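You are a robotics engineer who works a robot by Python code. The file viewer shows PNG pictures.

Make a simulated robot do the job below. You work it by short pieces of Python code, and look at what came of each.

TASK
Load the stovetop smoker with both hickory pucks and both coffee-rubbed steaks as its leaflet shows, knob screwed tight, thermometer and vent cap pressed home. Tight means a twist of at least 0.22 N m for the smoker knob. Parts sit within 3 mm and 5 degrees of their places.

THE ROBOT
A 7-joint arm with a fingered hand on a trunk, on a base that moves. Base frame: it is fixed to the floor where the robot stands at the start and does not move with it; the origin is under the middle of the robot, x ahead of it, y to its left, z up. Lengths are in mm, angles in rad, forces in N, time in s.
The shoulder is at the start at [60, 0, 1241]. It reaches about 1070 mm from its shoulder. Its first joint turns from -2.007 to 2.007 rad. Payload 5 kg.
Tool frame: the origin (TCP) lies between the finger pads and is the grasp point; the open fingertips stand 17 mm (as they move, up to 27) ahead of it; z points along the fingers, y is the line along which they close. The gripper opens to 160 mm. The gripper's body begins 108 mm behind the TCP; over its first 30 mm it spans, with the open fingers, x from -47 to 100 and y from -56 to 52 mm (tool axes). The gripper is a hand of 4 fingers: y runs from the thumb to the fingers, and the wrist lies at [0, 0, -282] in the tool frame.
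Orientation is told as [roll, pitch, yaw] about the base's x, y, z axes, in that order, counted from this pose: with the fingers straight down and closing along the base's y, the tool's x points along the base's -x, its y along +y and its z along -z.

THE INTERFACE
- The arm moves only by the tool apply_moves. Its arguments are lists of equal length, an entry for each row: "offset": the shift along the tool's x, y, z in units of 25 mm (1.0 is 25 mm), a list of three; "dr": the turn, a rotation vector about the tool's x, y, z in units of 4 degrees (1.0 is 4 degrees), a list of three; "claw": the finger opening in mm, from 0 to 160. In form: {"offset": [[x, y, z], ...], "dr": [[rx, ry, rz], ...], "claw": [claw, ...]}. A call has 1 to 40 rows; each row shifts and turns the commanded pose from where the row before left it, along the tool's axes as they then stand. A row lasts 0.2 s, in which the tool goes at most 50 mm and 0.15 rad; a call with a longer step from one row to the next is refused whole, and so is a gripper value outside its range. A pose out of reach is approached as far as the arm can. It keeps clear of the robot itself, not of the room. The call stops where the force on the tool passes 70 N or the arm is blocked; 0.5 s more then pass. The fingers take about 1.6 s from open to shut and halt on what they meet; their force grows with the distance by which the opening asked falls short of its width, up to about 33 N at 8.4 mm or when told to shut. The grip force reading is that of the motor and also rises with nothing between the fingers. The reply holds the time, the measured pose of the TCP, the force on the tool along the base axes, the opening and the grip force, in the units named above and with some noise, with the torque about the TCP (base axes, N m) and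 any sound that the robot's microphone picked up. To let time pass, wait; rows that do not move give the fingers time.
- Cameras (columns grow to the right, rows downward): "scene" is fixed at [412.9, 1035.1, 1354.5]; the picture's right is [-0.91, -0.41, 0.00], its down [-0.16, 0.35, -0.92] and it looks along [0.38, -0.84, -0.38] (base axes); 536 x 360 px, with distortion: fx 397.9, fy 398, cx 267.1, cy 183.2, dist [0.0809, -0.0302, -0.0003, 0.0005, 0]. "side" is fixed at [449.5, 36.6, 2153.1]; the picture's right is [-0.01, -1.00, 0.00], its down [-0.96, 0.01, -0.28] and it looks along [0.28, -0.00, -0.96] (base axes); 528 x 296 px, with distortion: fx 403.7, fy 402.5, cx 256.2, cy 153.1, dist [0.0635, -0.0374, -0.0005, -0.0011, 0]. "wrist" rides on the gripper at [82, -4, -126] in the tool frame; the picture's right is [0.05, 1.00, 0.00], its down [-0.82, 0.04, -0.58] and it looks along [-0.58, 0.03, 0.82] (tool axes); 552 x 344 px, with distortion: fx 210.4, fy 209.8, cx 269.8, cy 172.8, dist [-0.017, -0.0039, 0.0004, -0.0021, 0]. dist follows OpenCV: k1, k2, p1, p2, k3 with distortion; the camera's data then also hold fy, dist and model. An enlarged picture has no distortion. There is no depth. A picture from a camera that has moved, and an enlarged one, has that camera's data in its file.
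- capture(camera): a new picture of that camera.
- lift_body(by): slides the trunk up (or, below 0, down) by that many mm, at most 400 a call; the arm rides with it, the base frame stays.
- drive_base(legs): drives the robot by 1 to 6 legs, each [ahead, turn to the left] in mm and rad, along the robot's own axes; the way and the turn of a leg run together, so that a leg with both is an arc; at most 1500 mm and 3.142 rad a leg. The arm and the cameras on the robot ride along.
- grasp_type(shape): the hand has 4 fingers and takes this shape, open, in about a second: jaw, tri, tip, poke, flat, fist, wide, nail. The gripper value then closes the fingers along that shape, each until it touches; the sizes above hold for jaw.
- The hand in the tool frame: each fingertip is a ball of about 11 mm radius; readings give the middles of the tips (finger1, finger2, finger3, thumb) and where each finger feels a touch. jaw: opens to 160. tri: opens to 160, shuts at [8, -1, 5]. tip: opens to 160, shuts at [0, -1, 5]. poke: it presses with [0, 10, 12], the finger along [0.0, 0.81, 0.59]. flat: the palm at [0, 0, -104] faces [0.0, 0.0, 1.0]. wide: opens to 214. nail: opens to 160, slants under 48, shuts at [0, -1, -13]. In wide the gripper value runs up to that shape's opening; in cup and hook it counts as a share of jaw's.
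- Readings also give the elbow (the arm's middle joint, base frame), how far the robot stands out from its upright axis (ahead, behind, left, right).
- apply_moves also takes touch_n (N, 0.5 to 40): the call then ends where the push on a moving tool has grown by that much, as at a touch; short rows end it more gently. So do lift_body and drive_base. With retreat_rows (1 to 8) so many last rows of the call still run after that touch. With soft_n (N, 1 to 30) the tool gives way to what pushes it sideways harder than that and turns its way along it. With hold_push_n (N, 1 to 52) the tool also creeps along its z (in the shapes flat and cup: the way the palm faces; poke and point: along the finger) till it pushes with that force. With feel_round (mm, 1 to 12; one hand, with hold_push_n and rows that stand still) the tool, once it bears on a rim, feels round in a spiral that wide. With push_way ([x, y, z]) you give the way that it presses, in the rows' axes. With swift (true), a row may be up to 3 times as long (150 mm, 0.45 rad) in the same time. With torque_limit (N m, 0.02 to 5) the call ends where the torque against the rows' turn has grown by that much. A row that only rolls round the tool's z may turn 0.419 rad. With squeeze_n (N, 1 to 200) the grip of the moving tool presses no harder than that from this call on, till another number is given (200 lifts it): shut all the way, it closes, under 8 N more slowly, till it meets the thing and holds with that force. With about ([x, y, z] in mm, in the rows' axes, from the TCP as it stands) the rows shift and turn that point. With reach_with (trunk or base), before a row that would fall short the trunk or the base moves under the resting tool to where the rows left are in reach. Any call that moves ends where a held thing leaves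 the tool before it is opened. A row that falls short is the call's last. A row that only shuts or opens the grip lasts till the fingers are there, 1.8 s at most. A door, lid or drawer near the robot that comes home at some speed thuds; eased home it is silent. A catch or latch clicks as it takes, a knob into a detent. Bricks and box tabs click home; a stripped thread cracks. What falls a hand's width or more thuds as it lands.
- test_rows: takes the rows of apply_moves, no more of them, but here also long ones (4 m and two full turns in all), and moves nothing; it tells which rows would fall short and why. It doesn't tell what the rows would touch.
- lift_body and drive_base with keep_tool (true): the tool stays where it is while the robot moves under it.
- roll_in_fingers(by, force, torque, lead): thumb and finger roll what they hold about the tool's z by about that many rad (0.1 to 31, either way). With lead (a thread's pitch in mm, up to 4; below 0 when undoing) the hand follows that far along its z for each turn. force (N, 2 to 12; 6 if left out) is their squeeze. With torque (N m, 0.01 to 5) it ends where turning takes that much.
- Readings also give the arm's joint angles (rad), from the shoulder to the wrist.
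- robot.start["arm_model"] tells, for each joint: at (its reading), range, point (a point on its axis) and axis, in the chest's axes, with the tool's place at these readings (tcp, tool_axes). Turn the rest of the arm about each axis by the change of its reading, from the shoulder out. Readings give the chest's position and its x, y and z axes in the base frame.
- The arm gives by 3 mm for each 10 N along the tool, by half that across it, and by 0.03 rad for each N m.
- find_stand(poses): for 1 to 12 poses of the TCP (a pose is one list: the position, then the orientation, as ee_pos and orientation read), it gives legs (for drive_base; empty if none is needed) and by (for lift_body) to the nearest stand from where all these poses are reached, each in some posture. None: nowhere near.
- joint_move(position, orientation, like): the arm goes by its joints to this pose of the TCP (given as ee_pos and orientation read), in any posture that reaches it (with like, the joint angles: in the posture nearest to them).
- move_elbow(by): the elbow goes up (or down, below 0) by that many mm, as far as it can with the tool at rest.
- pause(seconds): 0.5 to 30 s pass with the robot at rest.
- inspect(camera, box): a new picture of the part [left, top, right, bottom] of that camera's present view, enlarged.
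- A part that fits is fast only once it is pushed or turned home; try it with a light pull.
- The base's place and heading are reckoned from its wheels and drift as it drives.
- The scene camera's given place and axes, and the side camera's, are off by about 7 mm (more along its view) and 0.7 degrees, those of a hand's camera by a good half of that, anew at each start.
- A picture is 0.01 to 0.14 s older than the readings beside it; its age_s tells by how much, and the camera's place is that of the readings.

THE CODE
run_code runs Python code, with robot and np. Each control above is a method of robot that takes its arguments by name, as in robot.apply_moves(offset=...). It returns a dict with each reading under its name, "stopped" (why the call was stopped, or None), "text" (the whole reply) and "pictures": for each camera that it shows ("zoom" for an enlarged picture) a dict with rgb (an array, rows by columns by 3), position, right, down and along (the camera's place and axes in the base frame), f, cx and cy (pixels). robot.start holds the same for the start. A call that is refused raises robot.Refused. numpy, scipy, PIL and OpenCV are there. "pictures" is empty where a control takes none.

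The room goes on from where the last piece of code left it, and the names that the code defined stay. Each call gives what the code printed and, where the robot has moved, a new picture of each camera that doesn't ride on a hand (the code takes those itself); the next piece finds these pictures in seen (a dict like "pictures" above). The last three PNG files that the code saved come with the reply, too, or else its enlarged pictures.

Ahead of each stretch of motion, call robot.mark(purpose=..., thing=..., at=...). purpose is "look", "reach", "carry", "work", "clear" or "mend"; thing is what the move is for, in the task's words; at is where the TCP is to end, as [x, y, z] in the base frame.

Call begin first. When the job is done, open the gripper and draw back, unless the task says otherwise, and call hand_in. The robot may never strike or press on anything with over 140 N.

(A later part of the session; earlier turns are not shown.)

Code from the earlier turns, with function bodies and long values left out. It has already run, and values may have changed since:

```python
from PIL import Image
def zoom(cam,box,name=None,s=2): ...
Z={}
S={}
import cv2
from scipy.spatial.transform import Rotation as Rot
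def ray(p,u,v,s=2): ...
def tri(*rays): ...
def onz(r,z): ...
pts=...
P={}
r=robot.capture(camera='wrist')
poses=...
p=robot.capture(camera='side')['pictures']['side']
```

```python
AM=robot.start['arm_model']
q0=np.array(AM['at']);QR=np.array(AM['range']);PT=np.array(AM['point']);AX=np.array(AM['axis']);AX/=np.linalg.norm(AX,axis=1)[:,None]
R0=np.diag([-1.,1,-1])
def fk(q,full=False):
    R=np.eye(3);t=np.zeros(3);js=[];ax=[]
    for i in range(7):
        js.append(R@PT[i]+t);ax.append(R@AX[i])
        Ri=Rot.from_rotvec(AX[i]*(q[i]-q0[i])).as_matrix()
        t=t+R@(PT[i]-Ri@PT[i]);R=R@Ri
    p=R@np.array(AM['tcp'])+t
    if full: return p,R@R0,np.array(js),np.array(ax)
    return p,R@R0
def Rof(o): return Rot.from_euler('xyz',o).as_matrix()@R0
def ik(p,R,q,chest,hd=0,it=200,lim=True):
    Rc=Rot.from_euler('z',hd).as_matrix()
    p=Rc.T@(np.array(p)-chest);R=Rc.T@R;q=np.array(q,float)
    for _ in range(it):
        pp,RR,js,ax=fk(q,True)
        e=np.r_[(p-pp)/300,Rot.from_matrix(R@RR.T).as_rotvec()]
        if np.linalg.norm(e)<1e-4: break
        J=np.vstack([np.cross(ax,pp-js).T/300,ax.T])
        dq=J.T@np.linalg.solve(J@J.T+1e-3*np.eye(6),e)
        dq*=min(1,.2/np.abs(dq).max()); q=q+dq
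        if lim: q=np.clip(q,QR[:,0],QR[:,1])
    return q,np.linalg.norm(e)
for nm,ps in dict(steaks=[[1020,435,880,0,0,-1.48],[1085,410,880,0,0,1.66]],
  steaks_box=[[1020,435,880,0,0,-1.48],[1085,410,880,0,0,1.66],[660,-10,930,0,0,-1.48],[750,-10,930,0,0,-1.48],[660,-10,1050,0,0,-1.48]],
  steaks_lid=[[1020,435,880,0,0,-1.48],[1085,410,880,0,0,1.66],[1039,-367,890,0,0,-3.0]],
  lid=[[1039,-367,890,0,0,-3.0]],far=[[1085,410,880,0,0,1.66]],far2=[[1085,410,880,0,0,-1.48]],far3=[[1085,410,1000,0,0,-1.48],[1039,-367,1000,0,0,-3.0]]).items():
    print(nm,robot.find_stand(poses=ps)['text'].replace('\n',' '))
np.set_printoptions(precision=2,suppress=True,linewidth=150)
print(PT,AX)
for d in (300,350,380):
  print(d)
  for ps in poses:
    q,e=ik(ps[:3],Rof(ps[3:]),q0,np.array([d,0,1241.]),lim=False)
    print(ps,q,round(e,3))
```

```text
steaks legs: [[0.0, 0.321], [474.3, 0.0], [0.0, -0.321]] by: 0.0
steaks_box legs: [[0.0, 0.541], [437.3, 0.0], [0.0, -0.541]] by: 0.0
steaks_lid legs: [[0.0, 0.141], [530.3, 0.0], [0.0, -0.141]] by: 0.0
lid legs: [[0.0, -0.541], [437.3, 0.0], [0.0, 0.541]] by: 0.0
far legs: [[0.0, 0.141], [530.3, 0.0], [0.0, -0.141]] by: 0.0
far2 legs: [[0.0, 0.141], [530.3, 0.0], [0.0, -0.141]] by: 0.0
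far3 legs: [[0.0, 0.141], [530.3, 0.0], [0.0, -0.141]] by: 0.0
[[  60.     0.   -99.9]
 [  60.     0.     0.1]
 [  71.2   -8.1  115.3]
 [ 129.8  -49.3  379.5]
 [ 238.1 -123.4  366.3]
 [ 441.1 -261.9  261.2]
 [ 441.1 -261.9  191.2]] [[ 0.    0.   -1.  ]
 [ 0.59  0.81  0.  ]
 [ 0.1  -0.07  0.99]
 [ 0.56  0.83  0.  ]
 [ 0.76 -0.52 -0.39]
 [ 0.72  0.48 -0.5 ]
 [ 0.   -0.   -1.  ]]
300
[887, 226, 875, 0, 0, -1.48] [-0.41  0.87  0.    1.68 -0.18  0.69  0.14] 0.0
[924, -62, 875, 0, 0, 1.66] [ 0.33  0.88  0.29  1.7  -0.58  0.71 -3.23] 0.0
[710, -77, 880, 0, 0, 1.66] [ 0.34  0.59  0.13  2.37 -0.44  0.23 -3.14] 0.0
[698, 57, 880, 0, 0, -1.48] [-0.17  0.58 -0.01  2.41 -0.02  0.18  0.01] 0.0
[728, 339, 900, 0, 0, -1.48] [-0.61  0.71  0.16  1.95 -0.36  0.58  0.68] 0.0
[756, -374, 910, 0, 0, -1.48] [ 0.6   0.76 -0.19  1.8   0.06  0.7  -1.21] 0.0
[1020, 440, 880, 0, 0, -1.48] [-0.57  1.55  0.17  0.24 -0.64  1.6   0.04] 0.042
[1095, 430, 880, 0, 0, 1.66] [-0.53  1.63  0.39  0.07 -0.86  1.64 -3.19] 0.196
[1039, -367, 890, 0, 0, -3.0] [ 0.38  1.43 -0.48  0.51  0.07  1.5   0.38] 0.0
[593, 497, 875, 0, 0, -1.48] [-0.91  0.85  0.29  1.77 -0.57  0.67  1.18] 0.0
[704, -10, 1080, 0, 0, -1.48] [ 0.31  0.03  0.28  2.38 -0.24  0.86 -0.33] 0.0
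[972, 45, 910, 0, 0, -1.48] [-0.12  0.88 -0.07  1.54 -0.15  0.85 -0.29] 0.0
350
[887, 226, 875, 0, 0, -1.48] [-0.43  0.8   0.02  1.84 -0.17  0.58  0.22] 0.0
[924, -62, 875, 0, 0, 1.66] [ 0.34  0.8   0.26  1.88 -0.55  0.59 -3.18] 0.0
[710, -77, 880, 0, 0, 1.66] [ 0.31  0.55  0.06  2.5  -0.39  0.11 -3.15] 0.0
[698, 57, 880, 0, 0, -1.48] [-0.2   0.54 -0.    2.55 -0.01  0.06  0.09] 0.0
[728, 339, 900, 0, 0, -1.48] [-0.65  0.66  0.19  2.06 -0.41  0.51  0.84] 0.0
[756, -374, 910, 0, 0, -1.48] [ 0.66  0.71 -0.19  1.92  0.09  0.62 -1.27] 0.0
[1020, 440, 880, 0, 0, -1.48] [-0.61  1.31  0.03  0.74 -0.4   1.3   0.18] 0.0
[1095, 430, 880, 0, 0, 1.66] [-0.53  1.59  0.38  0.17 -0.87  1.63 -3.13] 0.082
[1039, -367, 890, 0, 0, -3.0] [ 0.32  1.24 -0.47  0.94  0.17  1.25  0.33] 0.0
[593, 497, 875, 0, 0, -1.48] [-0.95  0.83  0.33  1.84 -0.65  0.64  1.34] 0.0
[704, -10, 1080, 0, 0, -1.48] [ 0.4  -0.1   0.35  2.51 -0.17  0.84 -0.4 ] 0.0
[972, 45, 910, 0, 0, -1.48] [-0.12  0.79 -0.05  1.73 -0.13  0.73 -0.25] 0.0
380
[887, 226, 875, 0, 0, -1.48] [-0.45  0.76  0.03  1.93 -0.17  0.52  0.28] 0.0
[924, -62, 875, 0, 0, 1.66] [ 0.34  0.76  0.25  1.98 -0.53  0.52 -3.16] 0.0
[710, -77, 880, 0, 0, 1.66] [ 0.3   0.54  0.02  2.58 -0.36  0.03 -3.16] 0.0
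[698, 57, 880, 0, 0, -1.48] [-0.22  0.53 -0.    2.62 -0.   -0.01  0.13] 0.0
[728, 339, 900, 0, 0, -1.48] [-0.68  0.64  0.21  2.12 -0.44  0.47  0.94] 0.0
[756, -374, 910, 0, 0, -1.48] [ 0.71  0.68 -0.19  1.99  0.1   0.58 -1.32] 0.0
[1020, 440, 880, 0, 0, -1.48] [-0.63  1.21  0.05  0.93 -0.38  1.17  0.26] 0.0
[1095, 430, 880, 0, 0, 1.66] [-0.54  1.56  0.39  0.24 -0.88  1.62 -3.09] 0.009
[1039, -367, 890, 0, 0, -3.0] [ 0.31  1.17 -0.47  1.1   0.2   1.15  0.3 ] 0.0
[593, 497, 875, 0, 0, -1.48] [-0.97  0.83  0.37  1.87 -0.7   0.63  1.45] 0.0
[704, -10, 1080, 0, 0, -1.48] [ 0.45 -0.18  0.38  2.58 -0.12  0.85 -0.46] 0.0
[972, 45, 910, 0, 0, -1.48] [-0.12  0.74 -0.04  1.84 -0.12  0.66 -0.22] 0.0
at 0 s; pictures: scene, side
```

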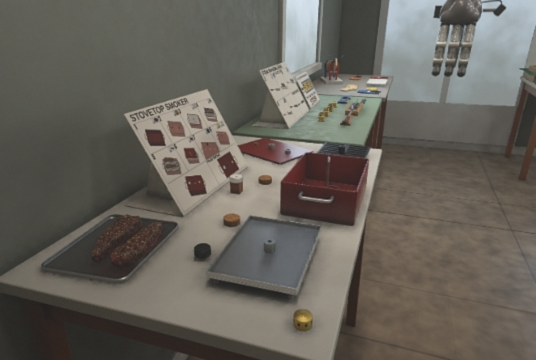

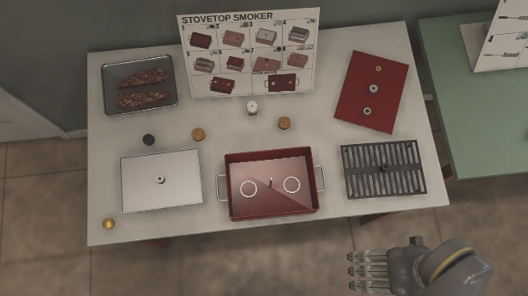

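```python
import pickle,time
W0=robot.capture(camera='wrist')['pictures']['wrist']
print('leg feet',onz(ray(W0,795,158),0),onz(ray(W0,452,172),0),'base front',onz(ray(W0,665,30),100),onz(ray(W0,665,30),300))
def state(r): 
    global cur
    cur=r; return r
def brief(r):
    print('t',r['time'],'pos',r['ee_pos'],'ori',r['orientation'],'F',r['ft_force'],'T',r['torque'],'w',r['grip_width'],'ff',r['finger_force'],'stop',r['stopped'])
    print(' q',r.get('joint angles'),'tips',r.get('fingertips'),'chest',r.get('chest position'))
    ex={k:v for k,v in r.items() if k not in('time','ee_pos','orientation','ft_force','torque','grip_width','finger_force','stopped','joint angles','fingertips','chest position','text','pictures','shape','elbow','trunk travel left (down, up)','robot x, y, heading','stands out','chest axes')}
    if ex: print(' ',ex)
robot.mark(purpose='reach',thing='hickory puck',at=[887,226,875])
r=state(robot.drive_base(legs=[[275,0.2]]))
print(r['text'])
```

```text
leg feet [573.45 512.56   0.  ] [ 673.57 -516.57    0.  ] base front [295.5   30.24 100.  ] [305.75 -17.25 300.  ]
time: 2.0
ee_pos: [758.0, -144.4, 1221.5]
orientation: [0.0, 0.0, 0.2]
ft_force: [0.1, 0.2, 1.3]
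torque: [0.01, -0.06, -0.02]
grip_width: 160.1
finger_force: 0.0
shape: jaw
fingertips: [[29.4, 89.1, 6.8], [-0.2, 89.7, 5.9], [-30.1, 89.8, 5.9], [0.3, -92.1, 3.1]]
joint angles: [0.628, 0.12, 0.028, 1.855, -0.396, 1.379, -2.56]
elbow: [411.8, 0.7, 1620.5]
trunk travel left (down, up): [-850.0, 140.0]
robot x, y, heading: [277.2, 24.3, 0.203]
stands out: [506.0, 302.0, 345.0, 370.0]
chest position: [272.8, 25.1, 1239.7]
chest axes: [[0.9799, 0.1993, 0.0013], [-0.1993, 0.9799, 0.0001], [-0.0012, -0.0003, 1.0]]
at 2 s; pictures: scene, side
```

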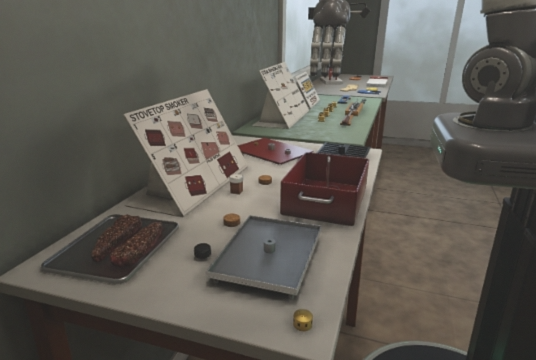

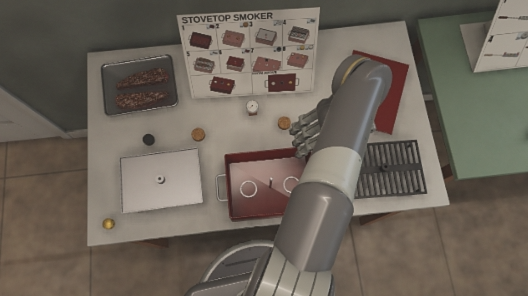

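```python
W={}
def wcap(key,name='a.png'):
    r=robot.capture(camera='wrist');p=r['pictures']['wrist'];W[key]=p
    if name: Image.fromarray(p['rgb']).resize((1104,688),Image.LANCZOS).save(name)
    return r
r=wcap('w1'); print(r.keys())
zoom('scene',[400,40,536,200],'b.png')
print(tri(ray(seen['scene'],434,140,1),ray(seen['side'],250,240,1)))
```

```text
dict_keys(['stopped', 'text', 'taken', 'pictures'])
(array([ 480.  ,   51.7 , 1091.27]), [44.6, 44.6])
at 2 s; pictures: a.png, b.png
```

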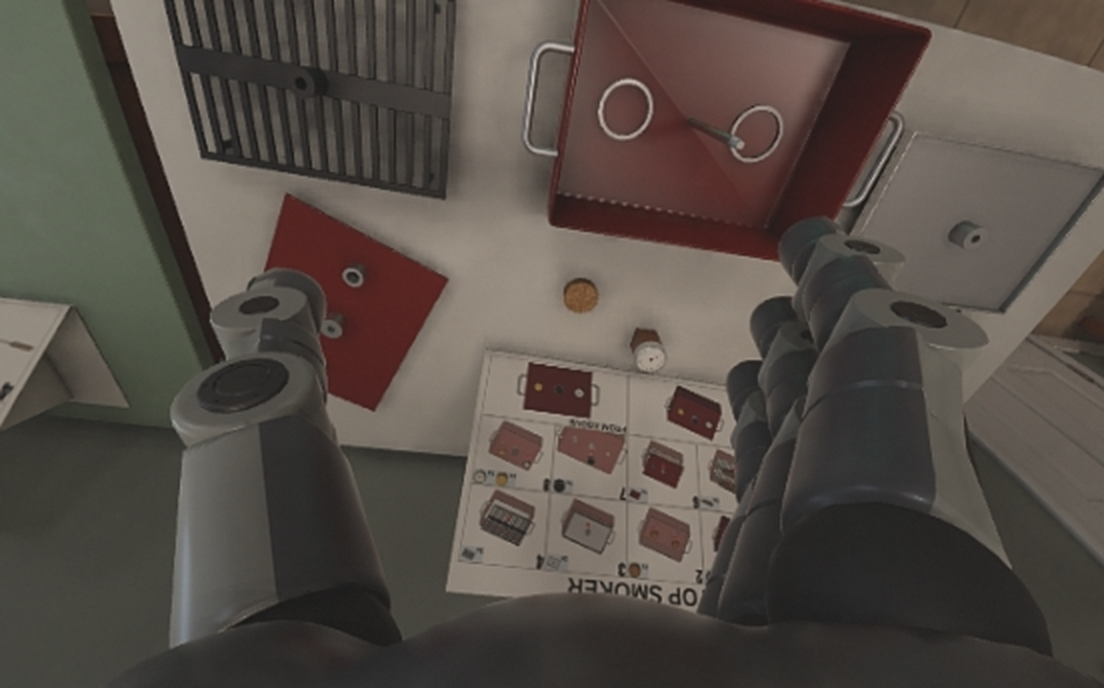

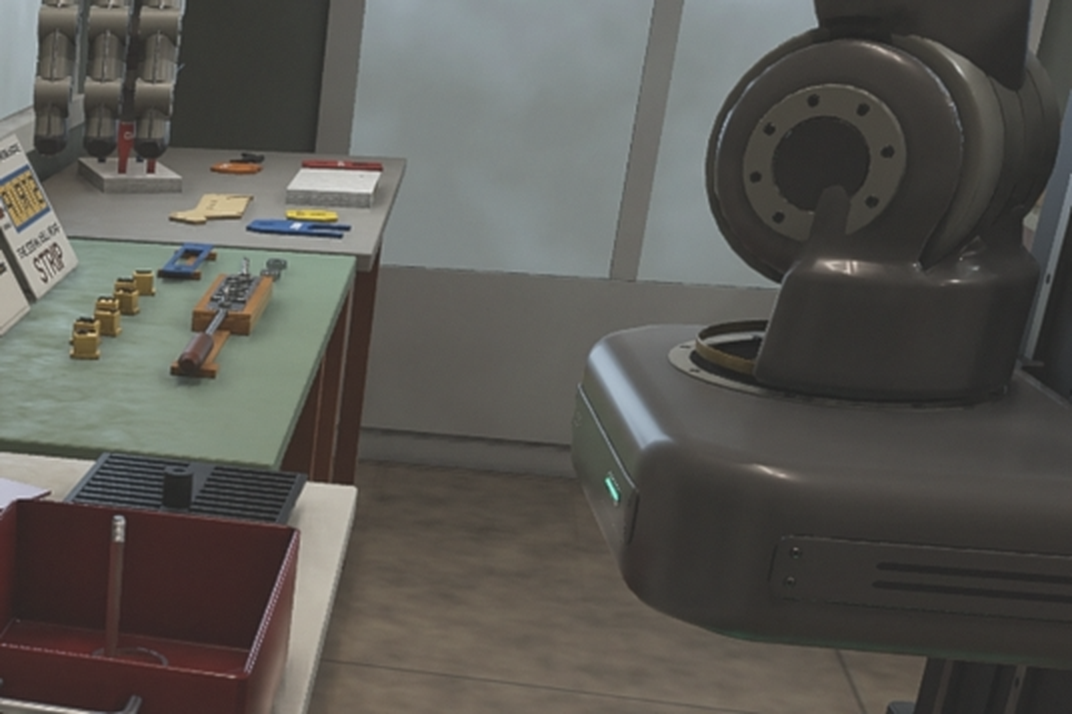

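```python
def wz(key,box,name):
    p=zoom('wrist',box,name);p['ee']=(np.array(cur['ee_pos']),np.array(cur['orientation']));W[key]=p;return p
wz('w1a',[265,0,475,140],'a.png');wz('w1b',[75,0,235,180],'b.png');wz('w1c',[270,125,350,195],'c.png')
print({k:v for k,v in W['w1a'].items() if k!='rgb'})
print(robot.capture(camera='wrist')['text'])
```

```text
{'position': array([ 678.9, -165.7, 1344.9]), 'right': array([-0.25,  0.97,  0.  ]), 'down': array([0.79, 0.2 , 0.58]), 'along': array([ 0.56,  0.15, -0.82]), 'f': 487.9, 'cx': 30.4, 'cy': 422.8, 'age_s': 0.08, 'ee': (array([ 758. , -144.4, 1221.5]), array([0. , 0. , 0.2]))}
taken
at 2 s; pictures: a.png, b.png, c.png
```

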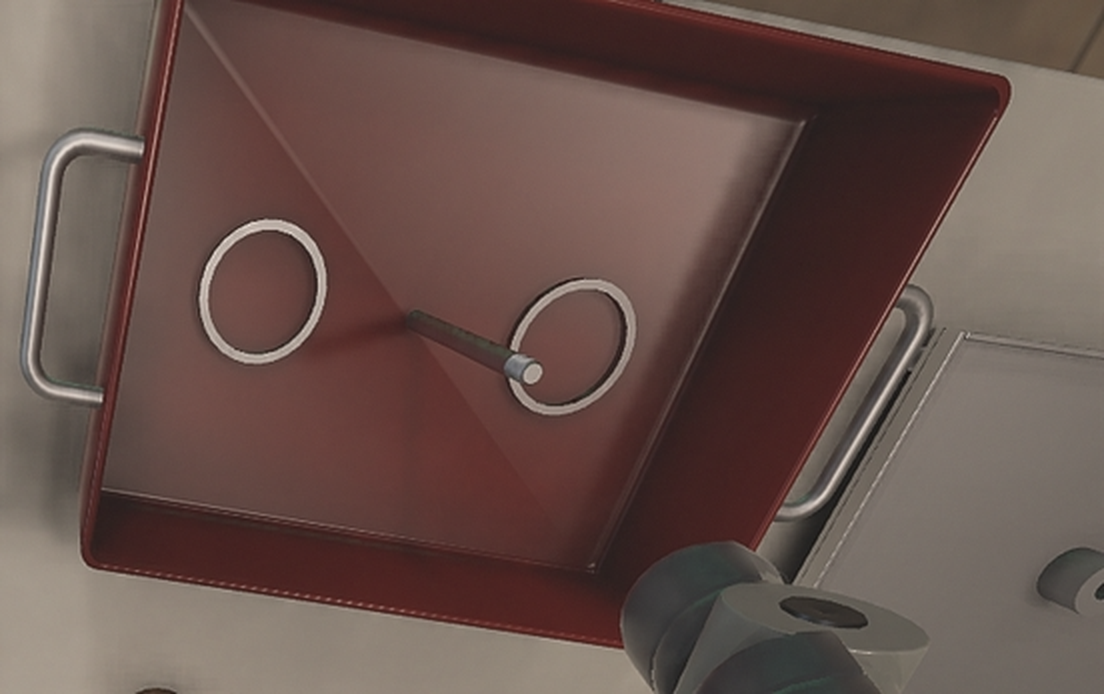

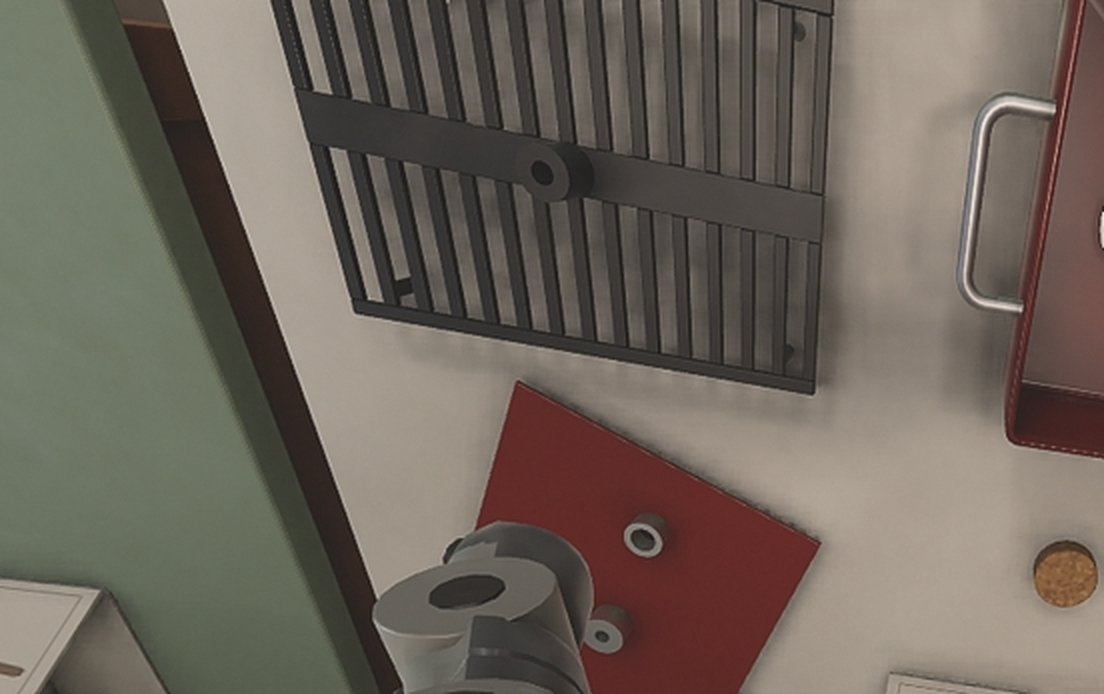

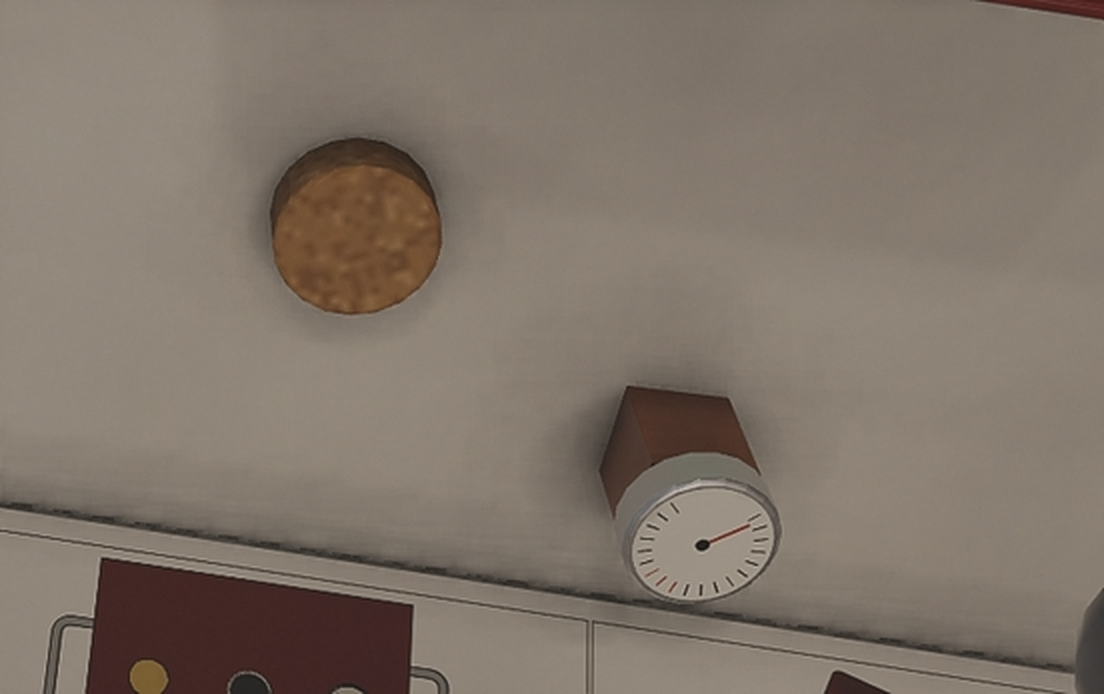

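```python
for k in W: print(k,W[k]['position'],np.array(W[k]['along'])*1000)
for i in range(4):
    p=robot.capture(camera='wrist')['pictures']['wrist'];print(p['position'],np.array(p['along'])*1000)
print(robot.start['text'][:10], W0['position'], np.array(W0['along'])*1000,np.array(W0['right'])*1000)
OBS=[]
def ob(kind,p,name,u,v,st=1,s=2,sig=1.5): OBS.append(dict(kind=kind,p=p,name=name,u=u,v=v,st=st,s=s,sig=sig))
for k,(a,u,v,b,u2,v2) in pts.items():
    sg=3 if k in('bFL','bNL','bFR','bNR','floorFR','knob','cap') else 1.5
    ob('side',a,k,u,v,sig=sg);ob('scene',b,k,u2,v2,sig=sg)
ob('side',Z['base'],'ringL',379.5,337);ob('side',Z['base'],'ringR',647,310.5);ob('side',Z['rack'],'rFL',203,113);ob('side',Z['rack'],'rNL',258,513)
for n,u,v in [('rod',533,373),('ringR',263,291),('ringL',572.5,347)]: ob('wrist',W['w1a'],n,u,v)
for n,u,v in [('bNL',1006,83),('bFR',87,564)]: ob('wrist',W['w1a'],n,u,v,sig=4)
for n,u,v in [('rhub',542,172),('rFR',355,313),('rFL',814,394),('l2',518,381),('l3',821,544),('lvent',644,539),('lhub',602,636)]: ob('wrist',W['w1b'],n,u,v)
for n,u,v in [('p2',357,239),('thermo',702,545),('blockNL',728,398)]: ob('wrist',W['w1c'],n,u,v)
ob('wrist',W['w1'],'thub',973,238,sig=1)
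from scipy.optimize import least_squares
from scipy.sparse import lil_matrix
CAL={'side':np.zeros(6),'scene':np.zeros(6),'wrist':np.zeros(6)};ST={1:np.zeros(3)}
def corr(kind,p,st=1,cal=None,stc=None):
    c=(cal or CAL)[kind]
    Rc=np.array([p['right'],p['down'],p['along']],float).T
    U,_,Vt=np.linalg.svd(Rc);Rc=U@Vt
    o=np.array(p['position'],float)+Rc@c[:3];Rc=Rc@Rot.from_rotvec(c[3:]/1000).as_matrix()
    if kind=='wrist' and st!=1:
        s=(stc or ST)[st];Rz=Rot.from_euler('z',s[2]/1000).as_matrix();C=np.array([700,0,0.])
        o=Rz@(o-C)+C+np.r_[s[:2],0];Rc=Rz@Rc
    q=dict(p);q.update(position=o,right=Rc[:,0],down=Rc[:,1],along=Rc[:,2]);return q
def proj(p,X,s=2):
    X=np.atleast_2d(X)-p['position'];x=X@p['right']/(X@p['along']);y=X@p['down']/(X@p['along'])
    if p.get('dist') is not None:
        k1,k2,p1,p2,k3=p['dist'];r2=x*x+y*y;g=1+k1*r2+k2*r2*r2+k3*r2**3
        x,y=x*g+2*p1*x*y+p2*(r2+2*x*x),y*g+p1*(r2+2*y*y)+2*p2*x*y
    return np.squeeze(np.c_[(x*p['f']+p['cx']+.5)*s-.5,(y*p.get('fy',p['f'])+p['cy']+.5)*s-.5])
LEVEL=[['bFL','bNL','bFR','bNR'],['tFL','tNL','tFR','tNR'],['rFL','rNL','rFR','rNR'],['l1','l2','l3'],['ringL','ringR'],['p1','p2']]
FIX=[]  # (name, axis, value, sigma)
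def ba(verbose=True):
    global P
    names=sorted({o['name'] for o in OBS});sts=[s for s in ST if s!=1]
    for n in names:
        if n not in P:
            rs=[ray(corr(o['kind'],o['p'],o['st']),o['u'],o['v'],o['s']) for o in OBS if o['name']==n]
            P[n]=tri(*rs)[0] if len(rs)>1 else onz(rs[0],885)
    x0=np.r_[CAL['side'],CAL['scene'],CAL['wrist'],np.ravel([ST[s] for s in sts]),np.ravel([P[n] for n in names])]
    def un(x):
        cal=dict(side=x[:6],scene=x[6:12],wrist=x[12:18]);stc={s:x[18+3*i:21+3*i] for i,s in enumerate(sts)};stc[1]=np.zeros(3)
        return cal,stc,dict(zip(names,x[18+3*len(sts):].reshape(-1,3)))
    def res(x):
        cal,stc,PP=un(x);out=[];cache={}
        for o in OBS:
            k=id(o['p'])
            if k not in cache: cache[k]=corr(o['kind'],o['p'],o['st'],cal,stc)
            q=cache[k];X=PP[o['name']]
            sg=o['sig']
            if o['kind']=='wrist': sg=np.hypot(sg,0.4*q['f']*o['s']/np.linalg.norm(X-q['position']))
            out+=list((proj(q,X,o['s'])-[o['u'],o['v']])/sg)
        out+=list(cal['side']/[6,6,9,10,10,10])+list(cal['scene']/[6,6,9,10,10,10])+list(cal['wrist']/[2.5,2.5,3.5,5,5,5])
        for s in sts: out+=list(stc[s]/[5,5,10])
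        for g in LEVEL:
            z=np.array([PP[n][2] for n in g]);out+=list((z-z.mean())/.4)
        for n,a,v,sg in FIX: out.append((PP[n][a]-v)/sg)
        out+=list((np.ravel([PP[n] for n in names])-x0[18+3*len(sts):])/300)
        return np.array(out)
    sol=least_squares(res,x0,loss='soft_l1',f_scale=2)
    cal,stc,PP=un(sol.x);CAL.update(cal);ST.update(stc);P.update(PP)
    sd=np.sqrt(np.diag(np.linalg.inv(sol.jac.T@sol.jac)));_,_,SD=un(sd)
    if verbose:
        print(CAL,ST,'rms',np.sqrt(np.mean(sol.fun**2)));print('sd cal',sd[:18])
        for n in names: print(n,P[n].round(1),SD[n].round(1))
        for i,o in enumerate(OBS):
            e=sol.fun[2*i:2*i+2]
            if np.abs(e).max()>2.2: print('big',o['kind'],o['name'],e)
ba()
```

```text
w1 [ 678.9 -165.7 1344.9] [ 559.4  145.3 -816.1]
w1a [ 678.9 -165.7 1344.9] [ 559.4  145.3 -816.1]
w1b [ 678.9 -165.7 1344.9] [ 559.4  145.3 -816.1]
w1c [ 678.9 -165.7 1344.9] [ 559.4  145.3 -816.1]
[ 678.9 -165.7 1344.9] [ 559.4  145.3 -816.1]
[ 678.9 -165.7 1344.9] [ 559.4  145.3 -816.1]
[ 678.9 -165.7 1344.9] [ 559.4  145.3 -816.1]
[ 678.9 -165.7 1344.9] [ 559.4  145.3 -816.1]
time: 0.0
 [ 359.3 -265.2 1344.2] [ 575.8   29.8 -817.1] [-52.8 998.6  -0.8]
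{'side': array([ 1.11,  5.6 ,  0.2 , -4.52, -8.5 , -0.22]), 'scene': array([ 3.16,  4.09,  1.63,  0.17, -3.61, -6.3 ]), 'wrist': array([-0.1 ,  1.81,  0.11,  4.77, -1.75,  6.77])} {1: array([0., 0., 0.])} rms 0.311526645849236
sd cal [4.27 4.48 5.63 3.77 3.55 3.62 4.65 4.29 6.76 1.99 3.56 2.89 2.39 2.5  3.04 3.67 3.19 3.47]
bFL [782.3 139.4 954.1] [3.3 3.2 4. ]
bFR [ 807.4 -122.8  954. ] [3.4 3.  4. ]
bNL [586.7 121.8 954. ] [3.1 3.  4. ]
bNR [ 612.4 -142.6  954. ] [3.2 3.1 4. ]
blockNL [947.1  69.5 857.8] [3.7 3.1 4.4]
cap [583.8 506.6 880.9] [3.6 4.5 4.5]
floorFR [ 800.5 -118.2  864.3] [3.5 3.4 4.7]
knob [858.  400.9 880.7] [3.8 4.2 4.6]
l1 [1127.4 -489.6  867.6] [5.1 4.7 4.6]
l2 [ 872.4 -406.   867.5] [4.  4.  4.6]
l3 [ 934.5 -217.5  867.4] [3.9 3.3 4.5]
lbrass [1111.6 -380.   876.2] [4.8 4.2 4.6]
lhub [1031.4 -353.8  888.1] [4.4 3.9 4.5]
lvent [ 950.8 -327.1  884.1] [4.1 3.7 4.5]
p1 [877.5 237.5 873.9] [3.5 3.4 4.3]
p2 [916.4 -50.6 874.1] [3.6 3.  4.3]
rFL [ 830.4 -230.7  886.4] [3.6 3.2 4.6]
rFR [ 848.1 -478.9  886.3] [4.  4.4 4.6]
rNL [ 652.3 -242.9  886.4] [3.4 3.2 4.6]
rNR [ 670.4 -491.1  886.5] [3.8 4.3 4.6]
rhub [ 750.6 -361.3  916.1] [3.5 3.6 4.4]
ringL [689.8  69.4 870.3] [3.2 2.9 4.7]
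ringR [702.9 -69.6 870.3] [3.2 2.8 4.7]
rod [697.4   0.2 993.3] [3.  2.6 3.8]
tFL [793.8 485.9 890.6] [3.6 4.3 4.2]
tFR [825.2 235.9 890.4] [3.4 3.4 4.2]
tNL [612.5 462.  890.4] [3.4 4.1 4.2]
tNR [644.4 212.1 890.4] [3.1 3.2 4.2]
thermo [963.2  56.3 909.4] [3.7 3.1 4.2]
thub [719.4 349.  902.8] [3.3 3.7 4.2]
at 2 s; pictures: none, as the robot has not moved
```

```python
def dia(kind,p,name,px,s=2):
    q=corr(kind,p);return px/s/q['f']*((P[name]-q['position'])@q['along'])
print('ring out/in',dia('side',Z['base'],'ringL',105),dia('side',Z['base'],'ringL',90))
print('puck',dia('side',Z['small'],'p2',119.5),dia('side',Z['small'],'p1',122),'thermo',dia('side',Z['small'],'thermo',114))
print('thub',dia('side',Z['tray'],'thub',46),dia('side',Z['tray'],'thub',17),'rhub',dia('side',Z['rack'],'rhub',55),dia('side',Z['rack'],'rhub',22),'lhub',dia('side',Z['lid'],'lhub',49),dia('side',Z['lid'],'lhub',17))
print('vent',dia('side',Z['lid'],'lvent',43),dia('side',Z['lid'],'lvent',27),'brass',dia('side',Z['lid'],'lbrass',32),dia('side',Z['lid'],'lbrass',10))
print('knob',dia('side',Z['tray'],'knob',66),'cap',dia('side',Z['tray'],'cap',63),'rod',dia('scene',S['base'],'rod',22))
for a,b in [('bFL','bFR'),('bFL','bNL'),('tFL','tFR'),('tFL','tNL'),('rFL','rFR'),('rFL','rNL'),('l1','l2'),('l2','l3'),('ringL','ringR'),('lbrass','lvent')]:
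    d=P[b]-P[a];print(a,b,np.linalg.norm(d).round(1),np.degrees(np.arctan2(d[1],d[0])).round(2))
zoom('scene',[300,160,350,200],'a.png');zoom('scene',[215,165,280,205],'b.png')
Zr=wz('w1d',[290,30,400,90],'c.png')
```

```text
ring out/in 54.30041431086327 46.543212266454226
puck 43.66655429066867 44.29509588948159 thermo 41.0304722453926
thub 25.807651749384565 9.537610429120384 rhub 23.347719456988244 9.339087782795298 lhub 28.092263352000465 9.746295448653223
vent 24.32700971366227 15.275099122532122 brass 18.790439816810384 5.872012442753245
knob 38.756750819596206 cap 34.925202502981165 rod 8.179120479488146
bFL bFR 263.3 -84.54
bFL bNL 196.4 -174.88
tFL tFR 252.0 -82.85
tFL tNL 182.9 -172.47
rFL rFR 248.8 -85.93
rFL rNL 178.5 -176.09
l1 l2 268.4 161.83
l2 l3 198.4 71.76
ringL ringR 139.7 -84.63
lbrass lvent 169.5 161.77
at 2 s; pictures: a.png, b.png, c.png
```

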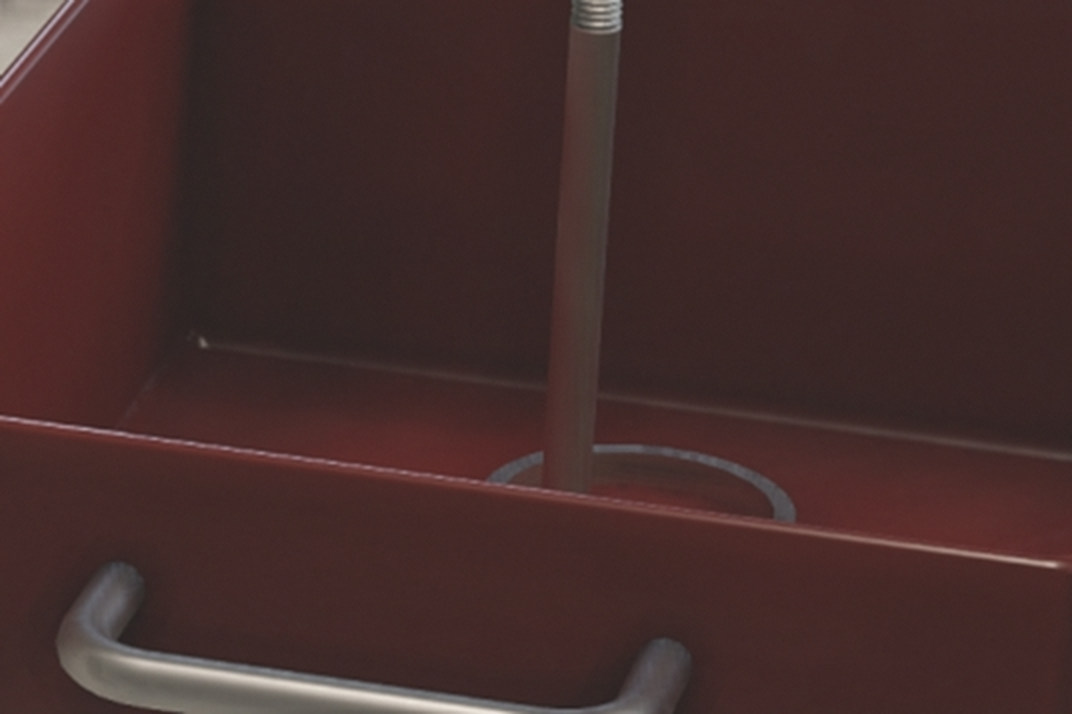

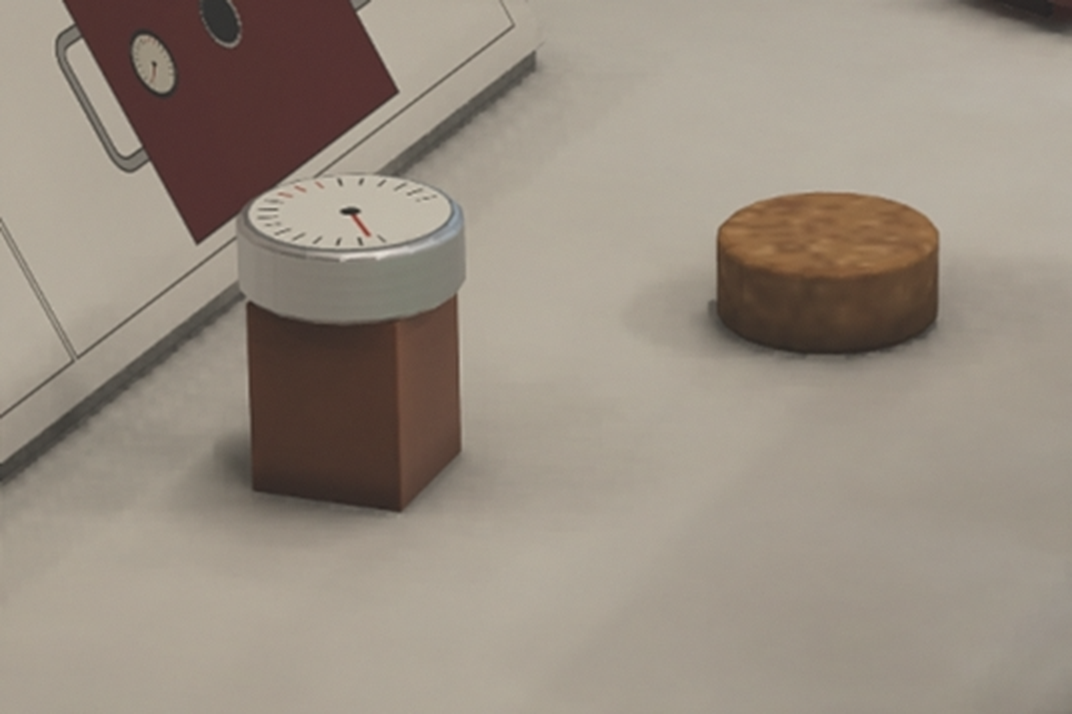

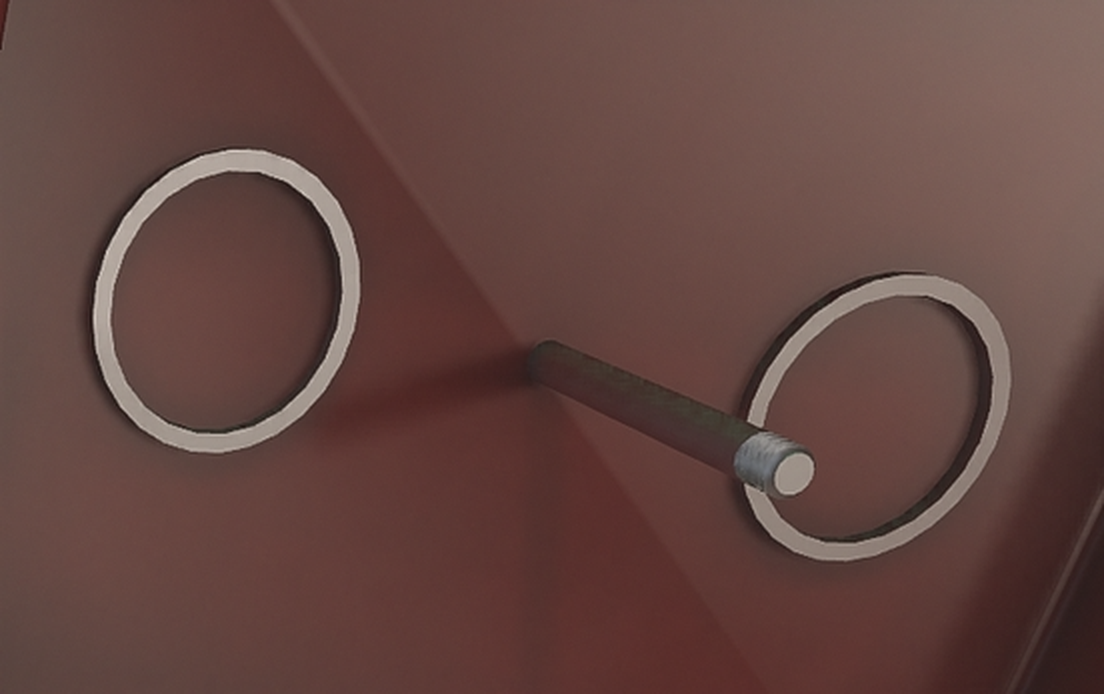

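```python
from scipy.spatial.transform import Slerp
LOG=[]
def camR(p):
    Rc=np.array([p['right'],p['down'],p['along']],float).T;U,_,Vt=np.linalg.svd(Rc);return U@Vt
def logpose(r,p):
    R=Rof(r['orientation']);LOG.append((R.T@(p['position']-np.array(r['ee_pos'])),R.T@camR(p)))
logpose(robot.start,W0);logpose(cur,W['w1'])
def mount():
    return np.mean([l[0] for l in LOG],0),Rot.from_matrix([l[1] for l in LOG]).mean().as_matrix()
def tcp_of(p):
    t,M=mount();R=camR(p)@M.T;return p['position']-R@t,R
def eul(R): return Rot.from_matrix(R@R0.T).as_euler('xyz')
def Ry(yaw): return Rof([0,0,yaw])
CMD={}
def sense(r=None,show=True):
    p=robot.capture(camera='wrist')['pictures']['wrist']
    if r is not None: logpose(r,p)
    global TP,TR
    TP,TR=tcp_of(p)
    if show: print('cam-tcp',TP.round(1),(eul(TR)*1000).round(0),'minus cmd',(TP-CMD['p']).round(1) if CMD else '',(Rot.from_matrix(TR@CMD['R'].T).as_rotvec()*1000).round(0) if CMD else '')
    return p
def sync():
    sense(show=False);CMD.update(p=TP.copy(),R=TR.copy())
sync();CMD['claw']=160.;CMD['yaw']=0.2
def path(wps,v=45,w=0.13,rad=40,ease=True,vend=None):
    # wps: (pos,yaw,claw); yaw is unwrapped
    A=[np.r_[CMD['p'],CMD['yaw'],CMD['claw']]]
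    for p,y,c in wps: A.append(np.r_[p,A[-1][3] if y is None else y,A[-1][4] if c is None else c])
    A=np.array(A,float);D=[A[0]]
    for i in range(1,len(A)-1):
        l0=np.linalg.norm(A[i,:3]-A[i-1,:3]);l1=np.linalg.norm(A[i+1,:3]-A[i,:3])
        a=A[i]+(A[i-1]-A[i])*min(.5,rad/max(l0,1e-6));b=A[i]+(A[i+1]-A[i])*min(.5,rad/max(l1,1e-6))
        for t in np.linspace(0,1,9): D.append((1-t)**2*a+2*t*(1-t)*A[i]+t*t*b)
    D.append(A[-1]);D=np.array(D);d=np.diff(D,axis=0)
    s=np.r_[0,np.cumsum(np.maximum.reduce([np.linalg.norm(d[:,:3],axis=1)/v,np.abs(d[:,3])/w,np.full(len(d),1e-6)]))]
    L=s[-1]
    for n in range(1,200):
        k=np.arange(n);sp=np.minimum.reduce([np.ones(n),(k+1)/2.5,(n-k)/3.5]) if ease else np.ones(n)
        if sp.sum()>=L-1e-9: break
    ss=np.cumsum(sp)/sp.sum()*L
    return np.array([np.interp(ss,s,D[:,j]) for j in range(5)]).T
def rows_of(T,tilt=None):
    p=CMD['p'].copy();R=CMD['R'].copy();off=[];dr=[];cl=[]
    tilt=CMD.get('tilt',np.zeros(3)) if tilt is None else np.array(tilt)
    t0=CMD.get('tilt',np.zeros(3))
    for i,t in enumerate(T):
        f=min(1,(i+1)/len(T))
        Rn=Ry(t[3])@Rot.from_rotvec(t0+(tilt-t0)*f).as_matrix()
        off.append((R.T@(t[:3]-p)/25).tolist());dr.append((Rot.from_matrix(R.T@Rn).as_rotvec()/np.radians(4)).tolist());cl.append(float(np.clip(t[4],0,214)))
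        p=t[:3].copy();R=Rn
    return dict(offset=off,dr=dr,claw=cl),p,R,tilt
def run(T,tilt=None,quiet=False,**kw):
    rw,p,R,tl=rows_of(T,tilt)
    r=state(robot.apply_moves(**rw,**kw))
    CMD.update(p=p,R=R,yaw=T[-1][3],claw=T[-1][4],tilt=tl)
    if not quiet: brief(r)
    sense(r,show=not quiet)
    if r['stopped']: 
        print('STOPPED:',r['stopped']);CMD.update(p=TP.copy(),R=TR.copy());e=eul(TR)[2];CMD['yaw']=e+2*np.pi*np.round((CMD['yaw']-e)/2/np.pi)
    return r
def test(T):
    print(len(T),'rows',robot.test_rows(**rows_of(T)[0])['text'])
def move(wps,v=45,w=.13,rad=40,ease=True,check=True,tilt=None,**kw):
    T=path(wps,v,w,rad,ease)
    return run(T,tilt=tilt,**kw)
YB=np.radians(-84.6)
T=path([([860,200,1090],-1.25,80),([877.5,237.5,985],YB,72)])
print(T);test(T)
```

```text
[[ 761.82 -133.43 1216.42    0.15  157.22]
 [ 768.89 -109.42 1207.31    0.05  151.66]
 [ 777.72  -79.41 1195.94   -0.08  144.71]
 [ 786.56  -49.4  1184.56   -0.2   137.76]
 [ 795.4   -19.39 1173.18   -0.33  130.81]
 [ 804.24   10.63 1161.8    -0.46  123.86]
 [ 813.07   40.64 1150.42   -0.58  116.91]
 [ 821.91   70.65 1139.04   -0.71  109.96]
 [ 830.75  100.66 1127.66   -0.83  103.01]
 [ 839.59  130.67 1116.28   -0.96   96.06]
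 [ 848.42  160.69 1104.9    -1.08   89.1 ]
 [ 857.36  189.69 1088.35   -1.21   82.43]
 [ 865.89  212.58 1054.52   -1.33   77.32]
 [ 871.7   225.08 1019.77   -1.4    74.65]
 [ 875.57  233.36  996.59   -1.45   72.88]
 [ 877.5   237.5   985.     -1.48   72.  ]]
16 rows every row is in reach
fingertips at the last pose, as now bent (base frame): [[965.0, 277.0, 978.0], [968.0, 247.0, 978.0], [971.0, 217.0, 978.0], [787.0, 230.0, 980.0]]
at 2 s; pictures: scene, side
```

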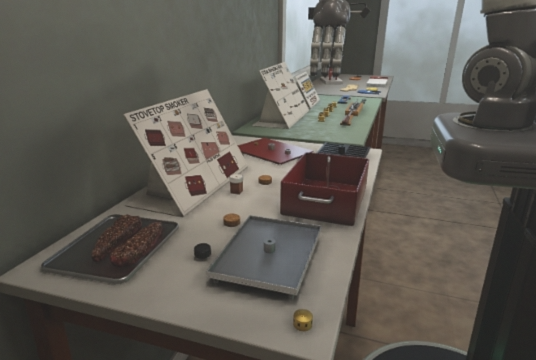

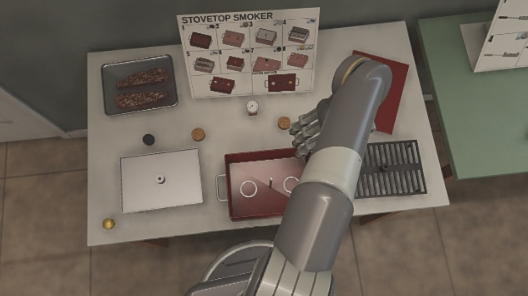

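```python
robot.mark(purpose='reach',thing='hickory puck',at=[877,237,877])
r=run(T)
wcap('w2','a.png')
zoom('scene',[170,60,300,240],'b.png')
```

```text
t 5.8 pos [877.9, 238.5, 984.1] ori [0.005, -0.004, -1.476] F [0.5, -0.2, 0.9] T [0.03, 0.0, -0.01] w 71.1 ff 0.1 stop None
 q [-0.133, 0.682, 0.028, 1.676, -0.271, 0.911, 0.042] tips [[30.0, 46.1, 6.5], [-0.2, 45.2, 5.9], [-30.1, 46.7, 5.3], [0.1, -48.1, 4.1]] chest [274.7, 24.7, 1241.7]
  {"joints allow a turn about the tool's z of": [4.363, -3.491]}
cam-tcp [877.  238.6 983.5] [    4.    -2. -1475.] minus cmd [-0.5  1.1 -1.5] [-2. -4.  2.]
at 6 s; pictures: scene, side, a.png, b.png
```

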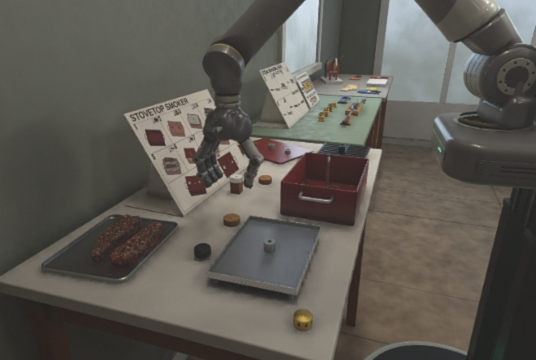

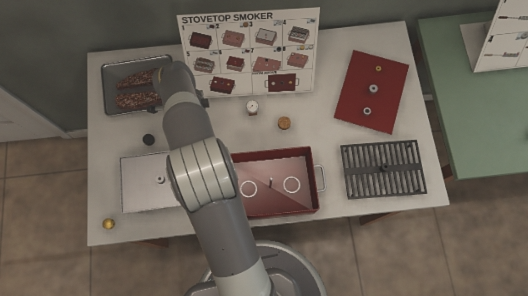

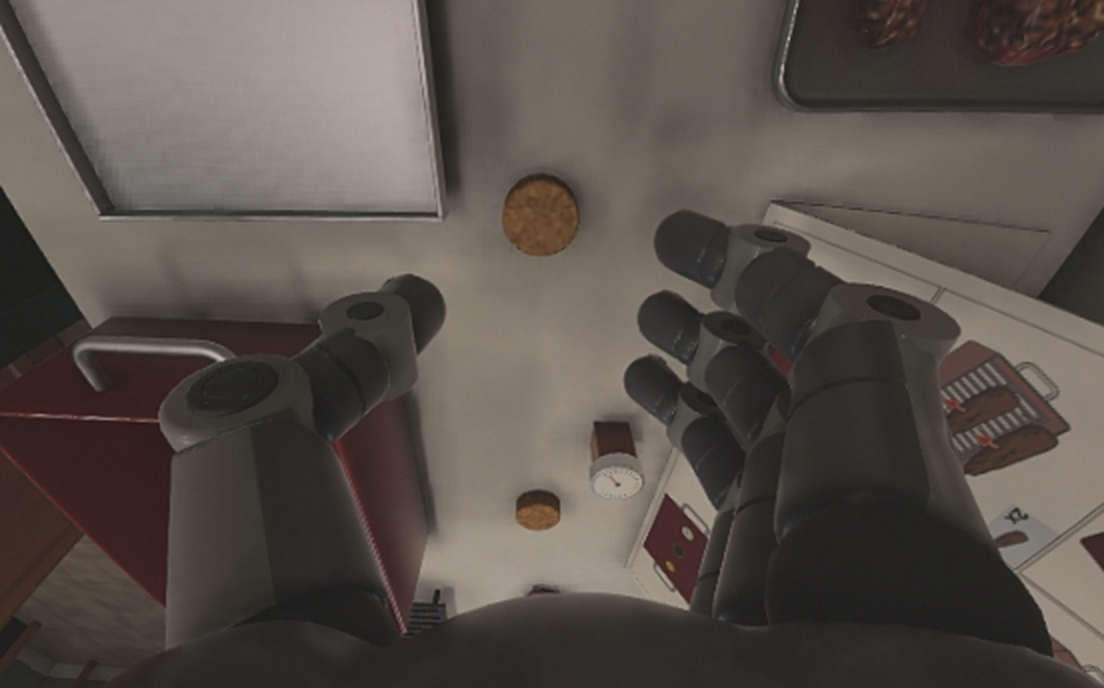

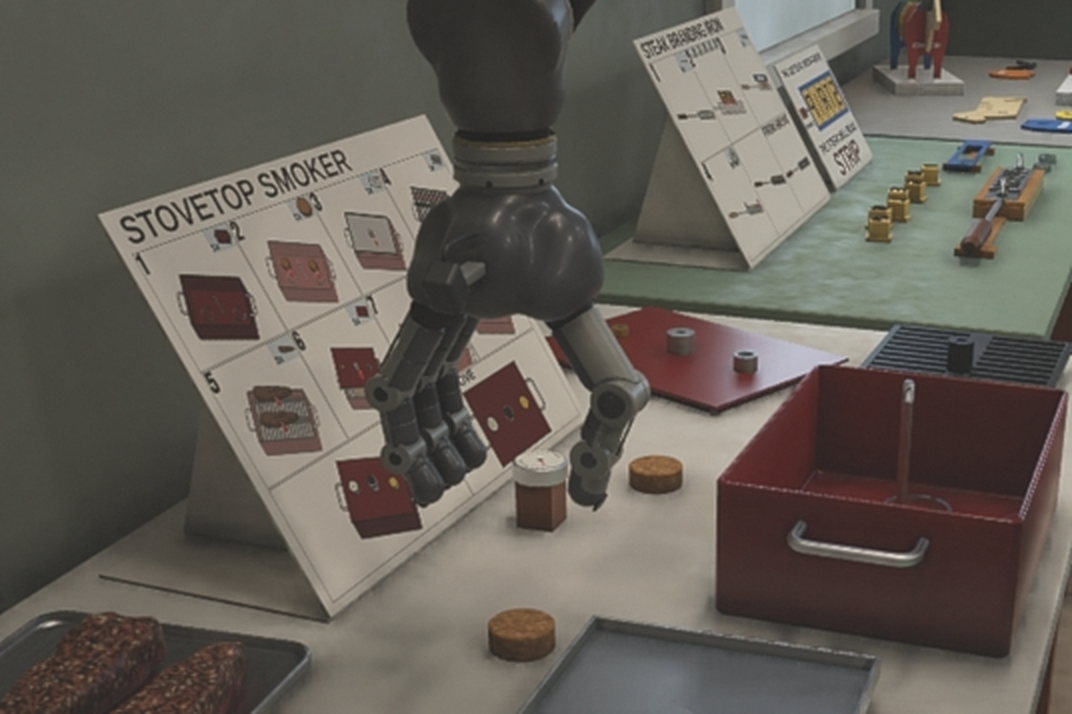

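```python
H1=zoom('scene',[190,120,275,195],'a.png')
wz('w2a',[200,60,330,145],'b.png');wz('w2b',[245,200,345,275],'c.png')
P2=(TP.copy(),TR.copy())
L5=wz('w2l',[455,160,545,250],None)
L5['rgb'].shape
```

```text
at 6 s; pictures: a.png, b.png, c.png
```

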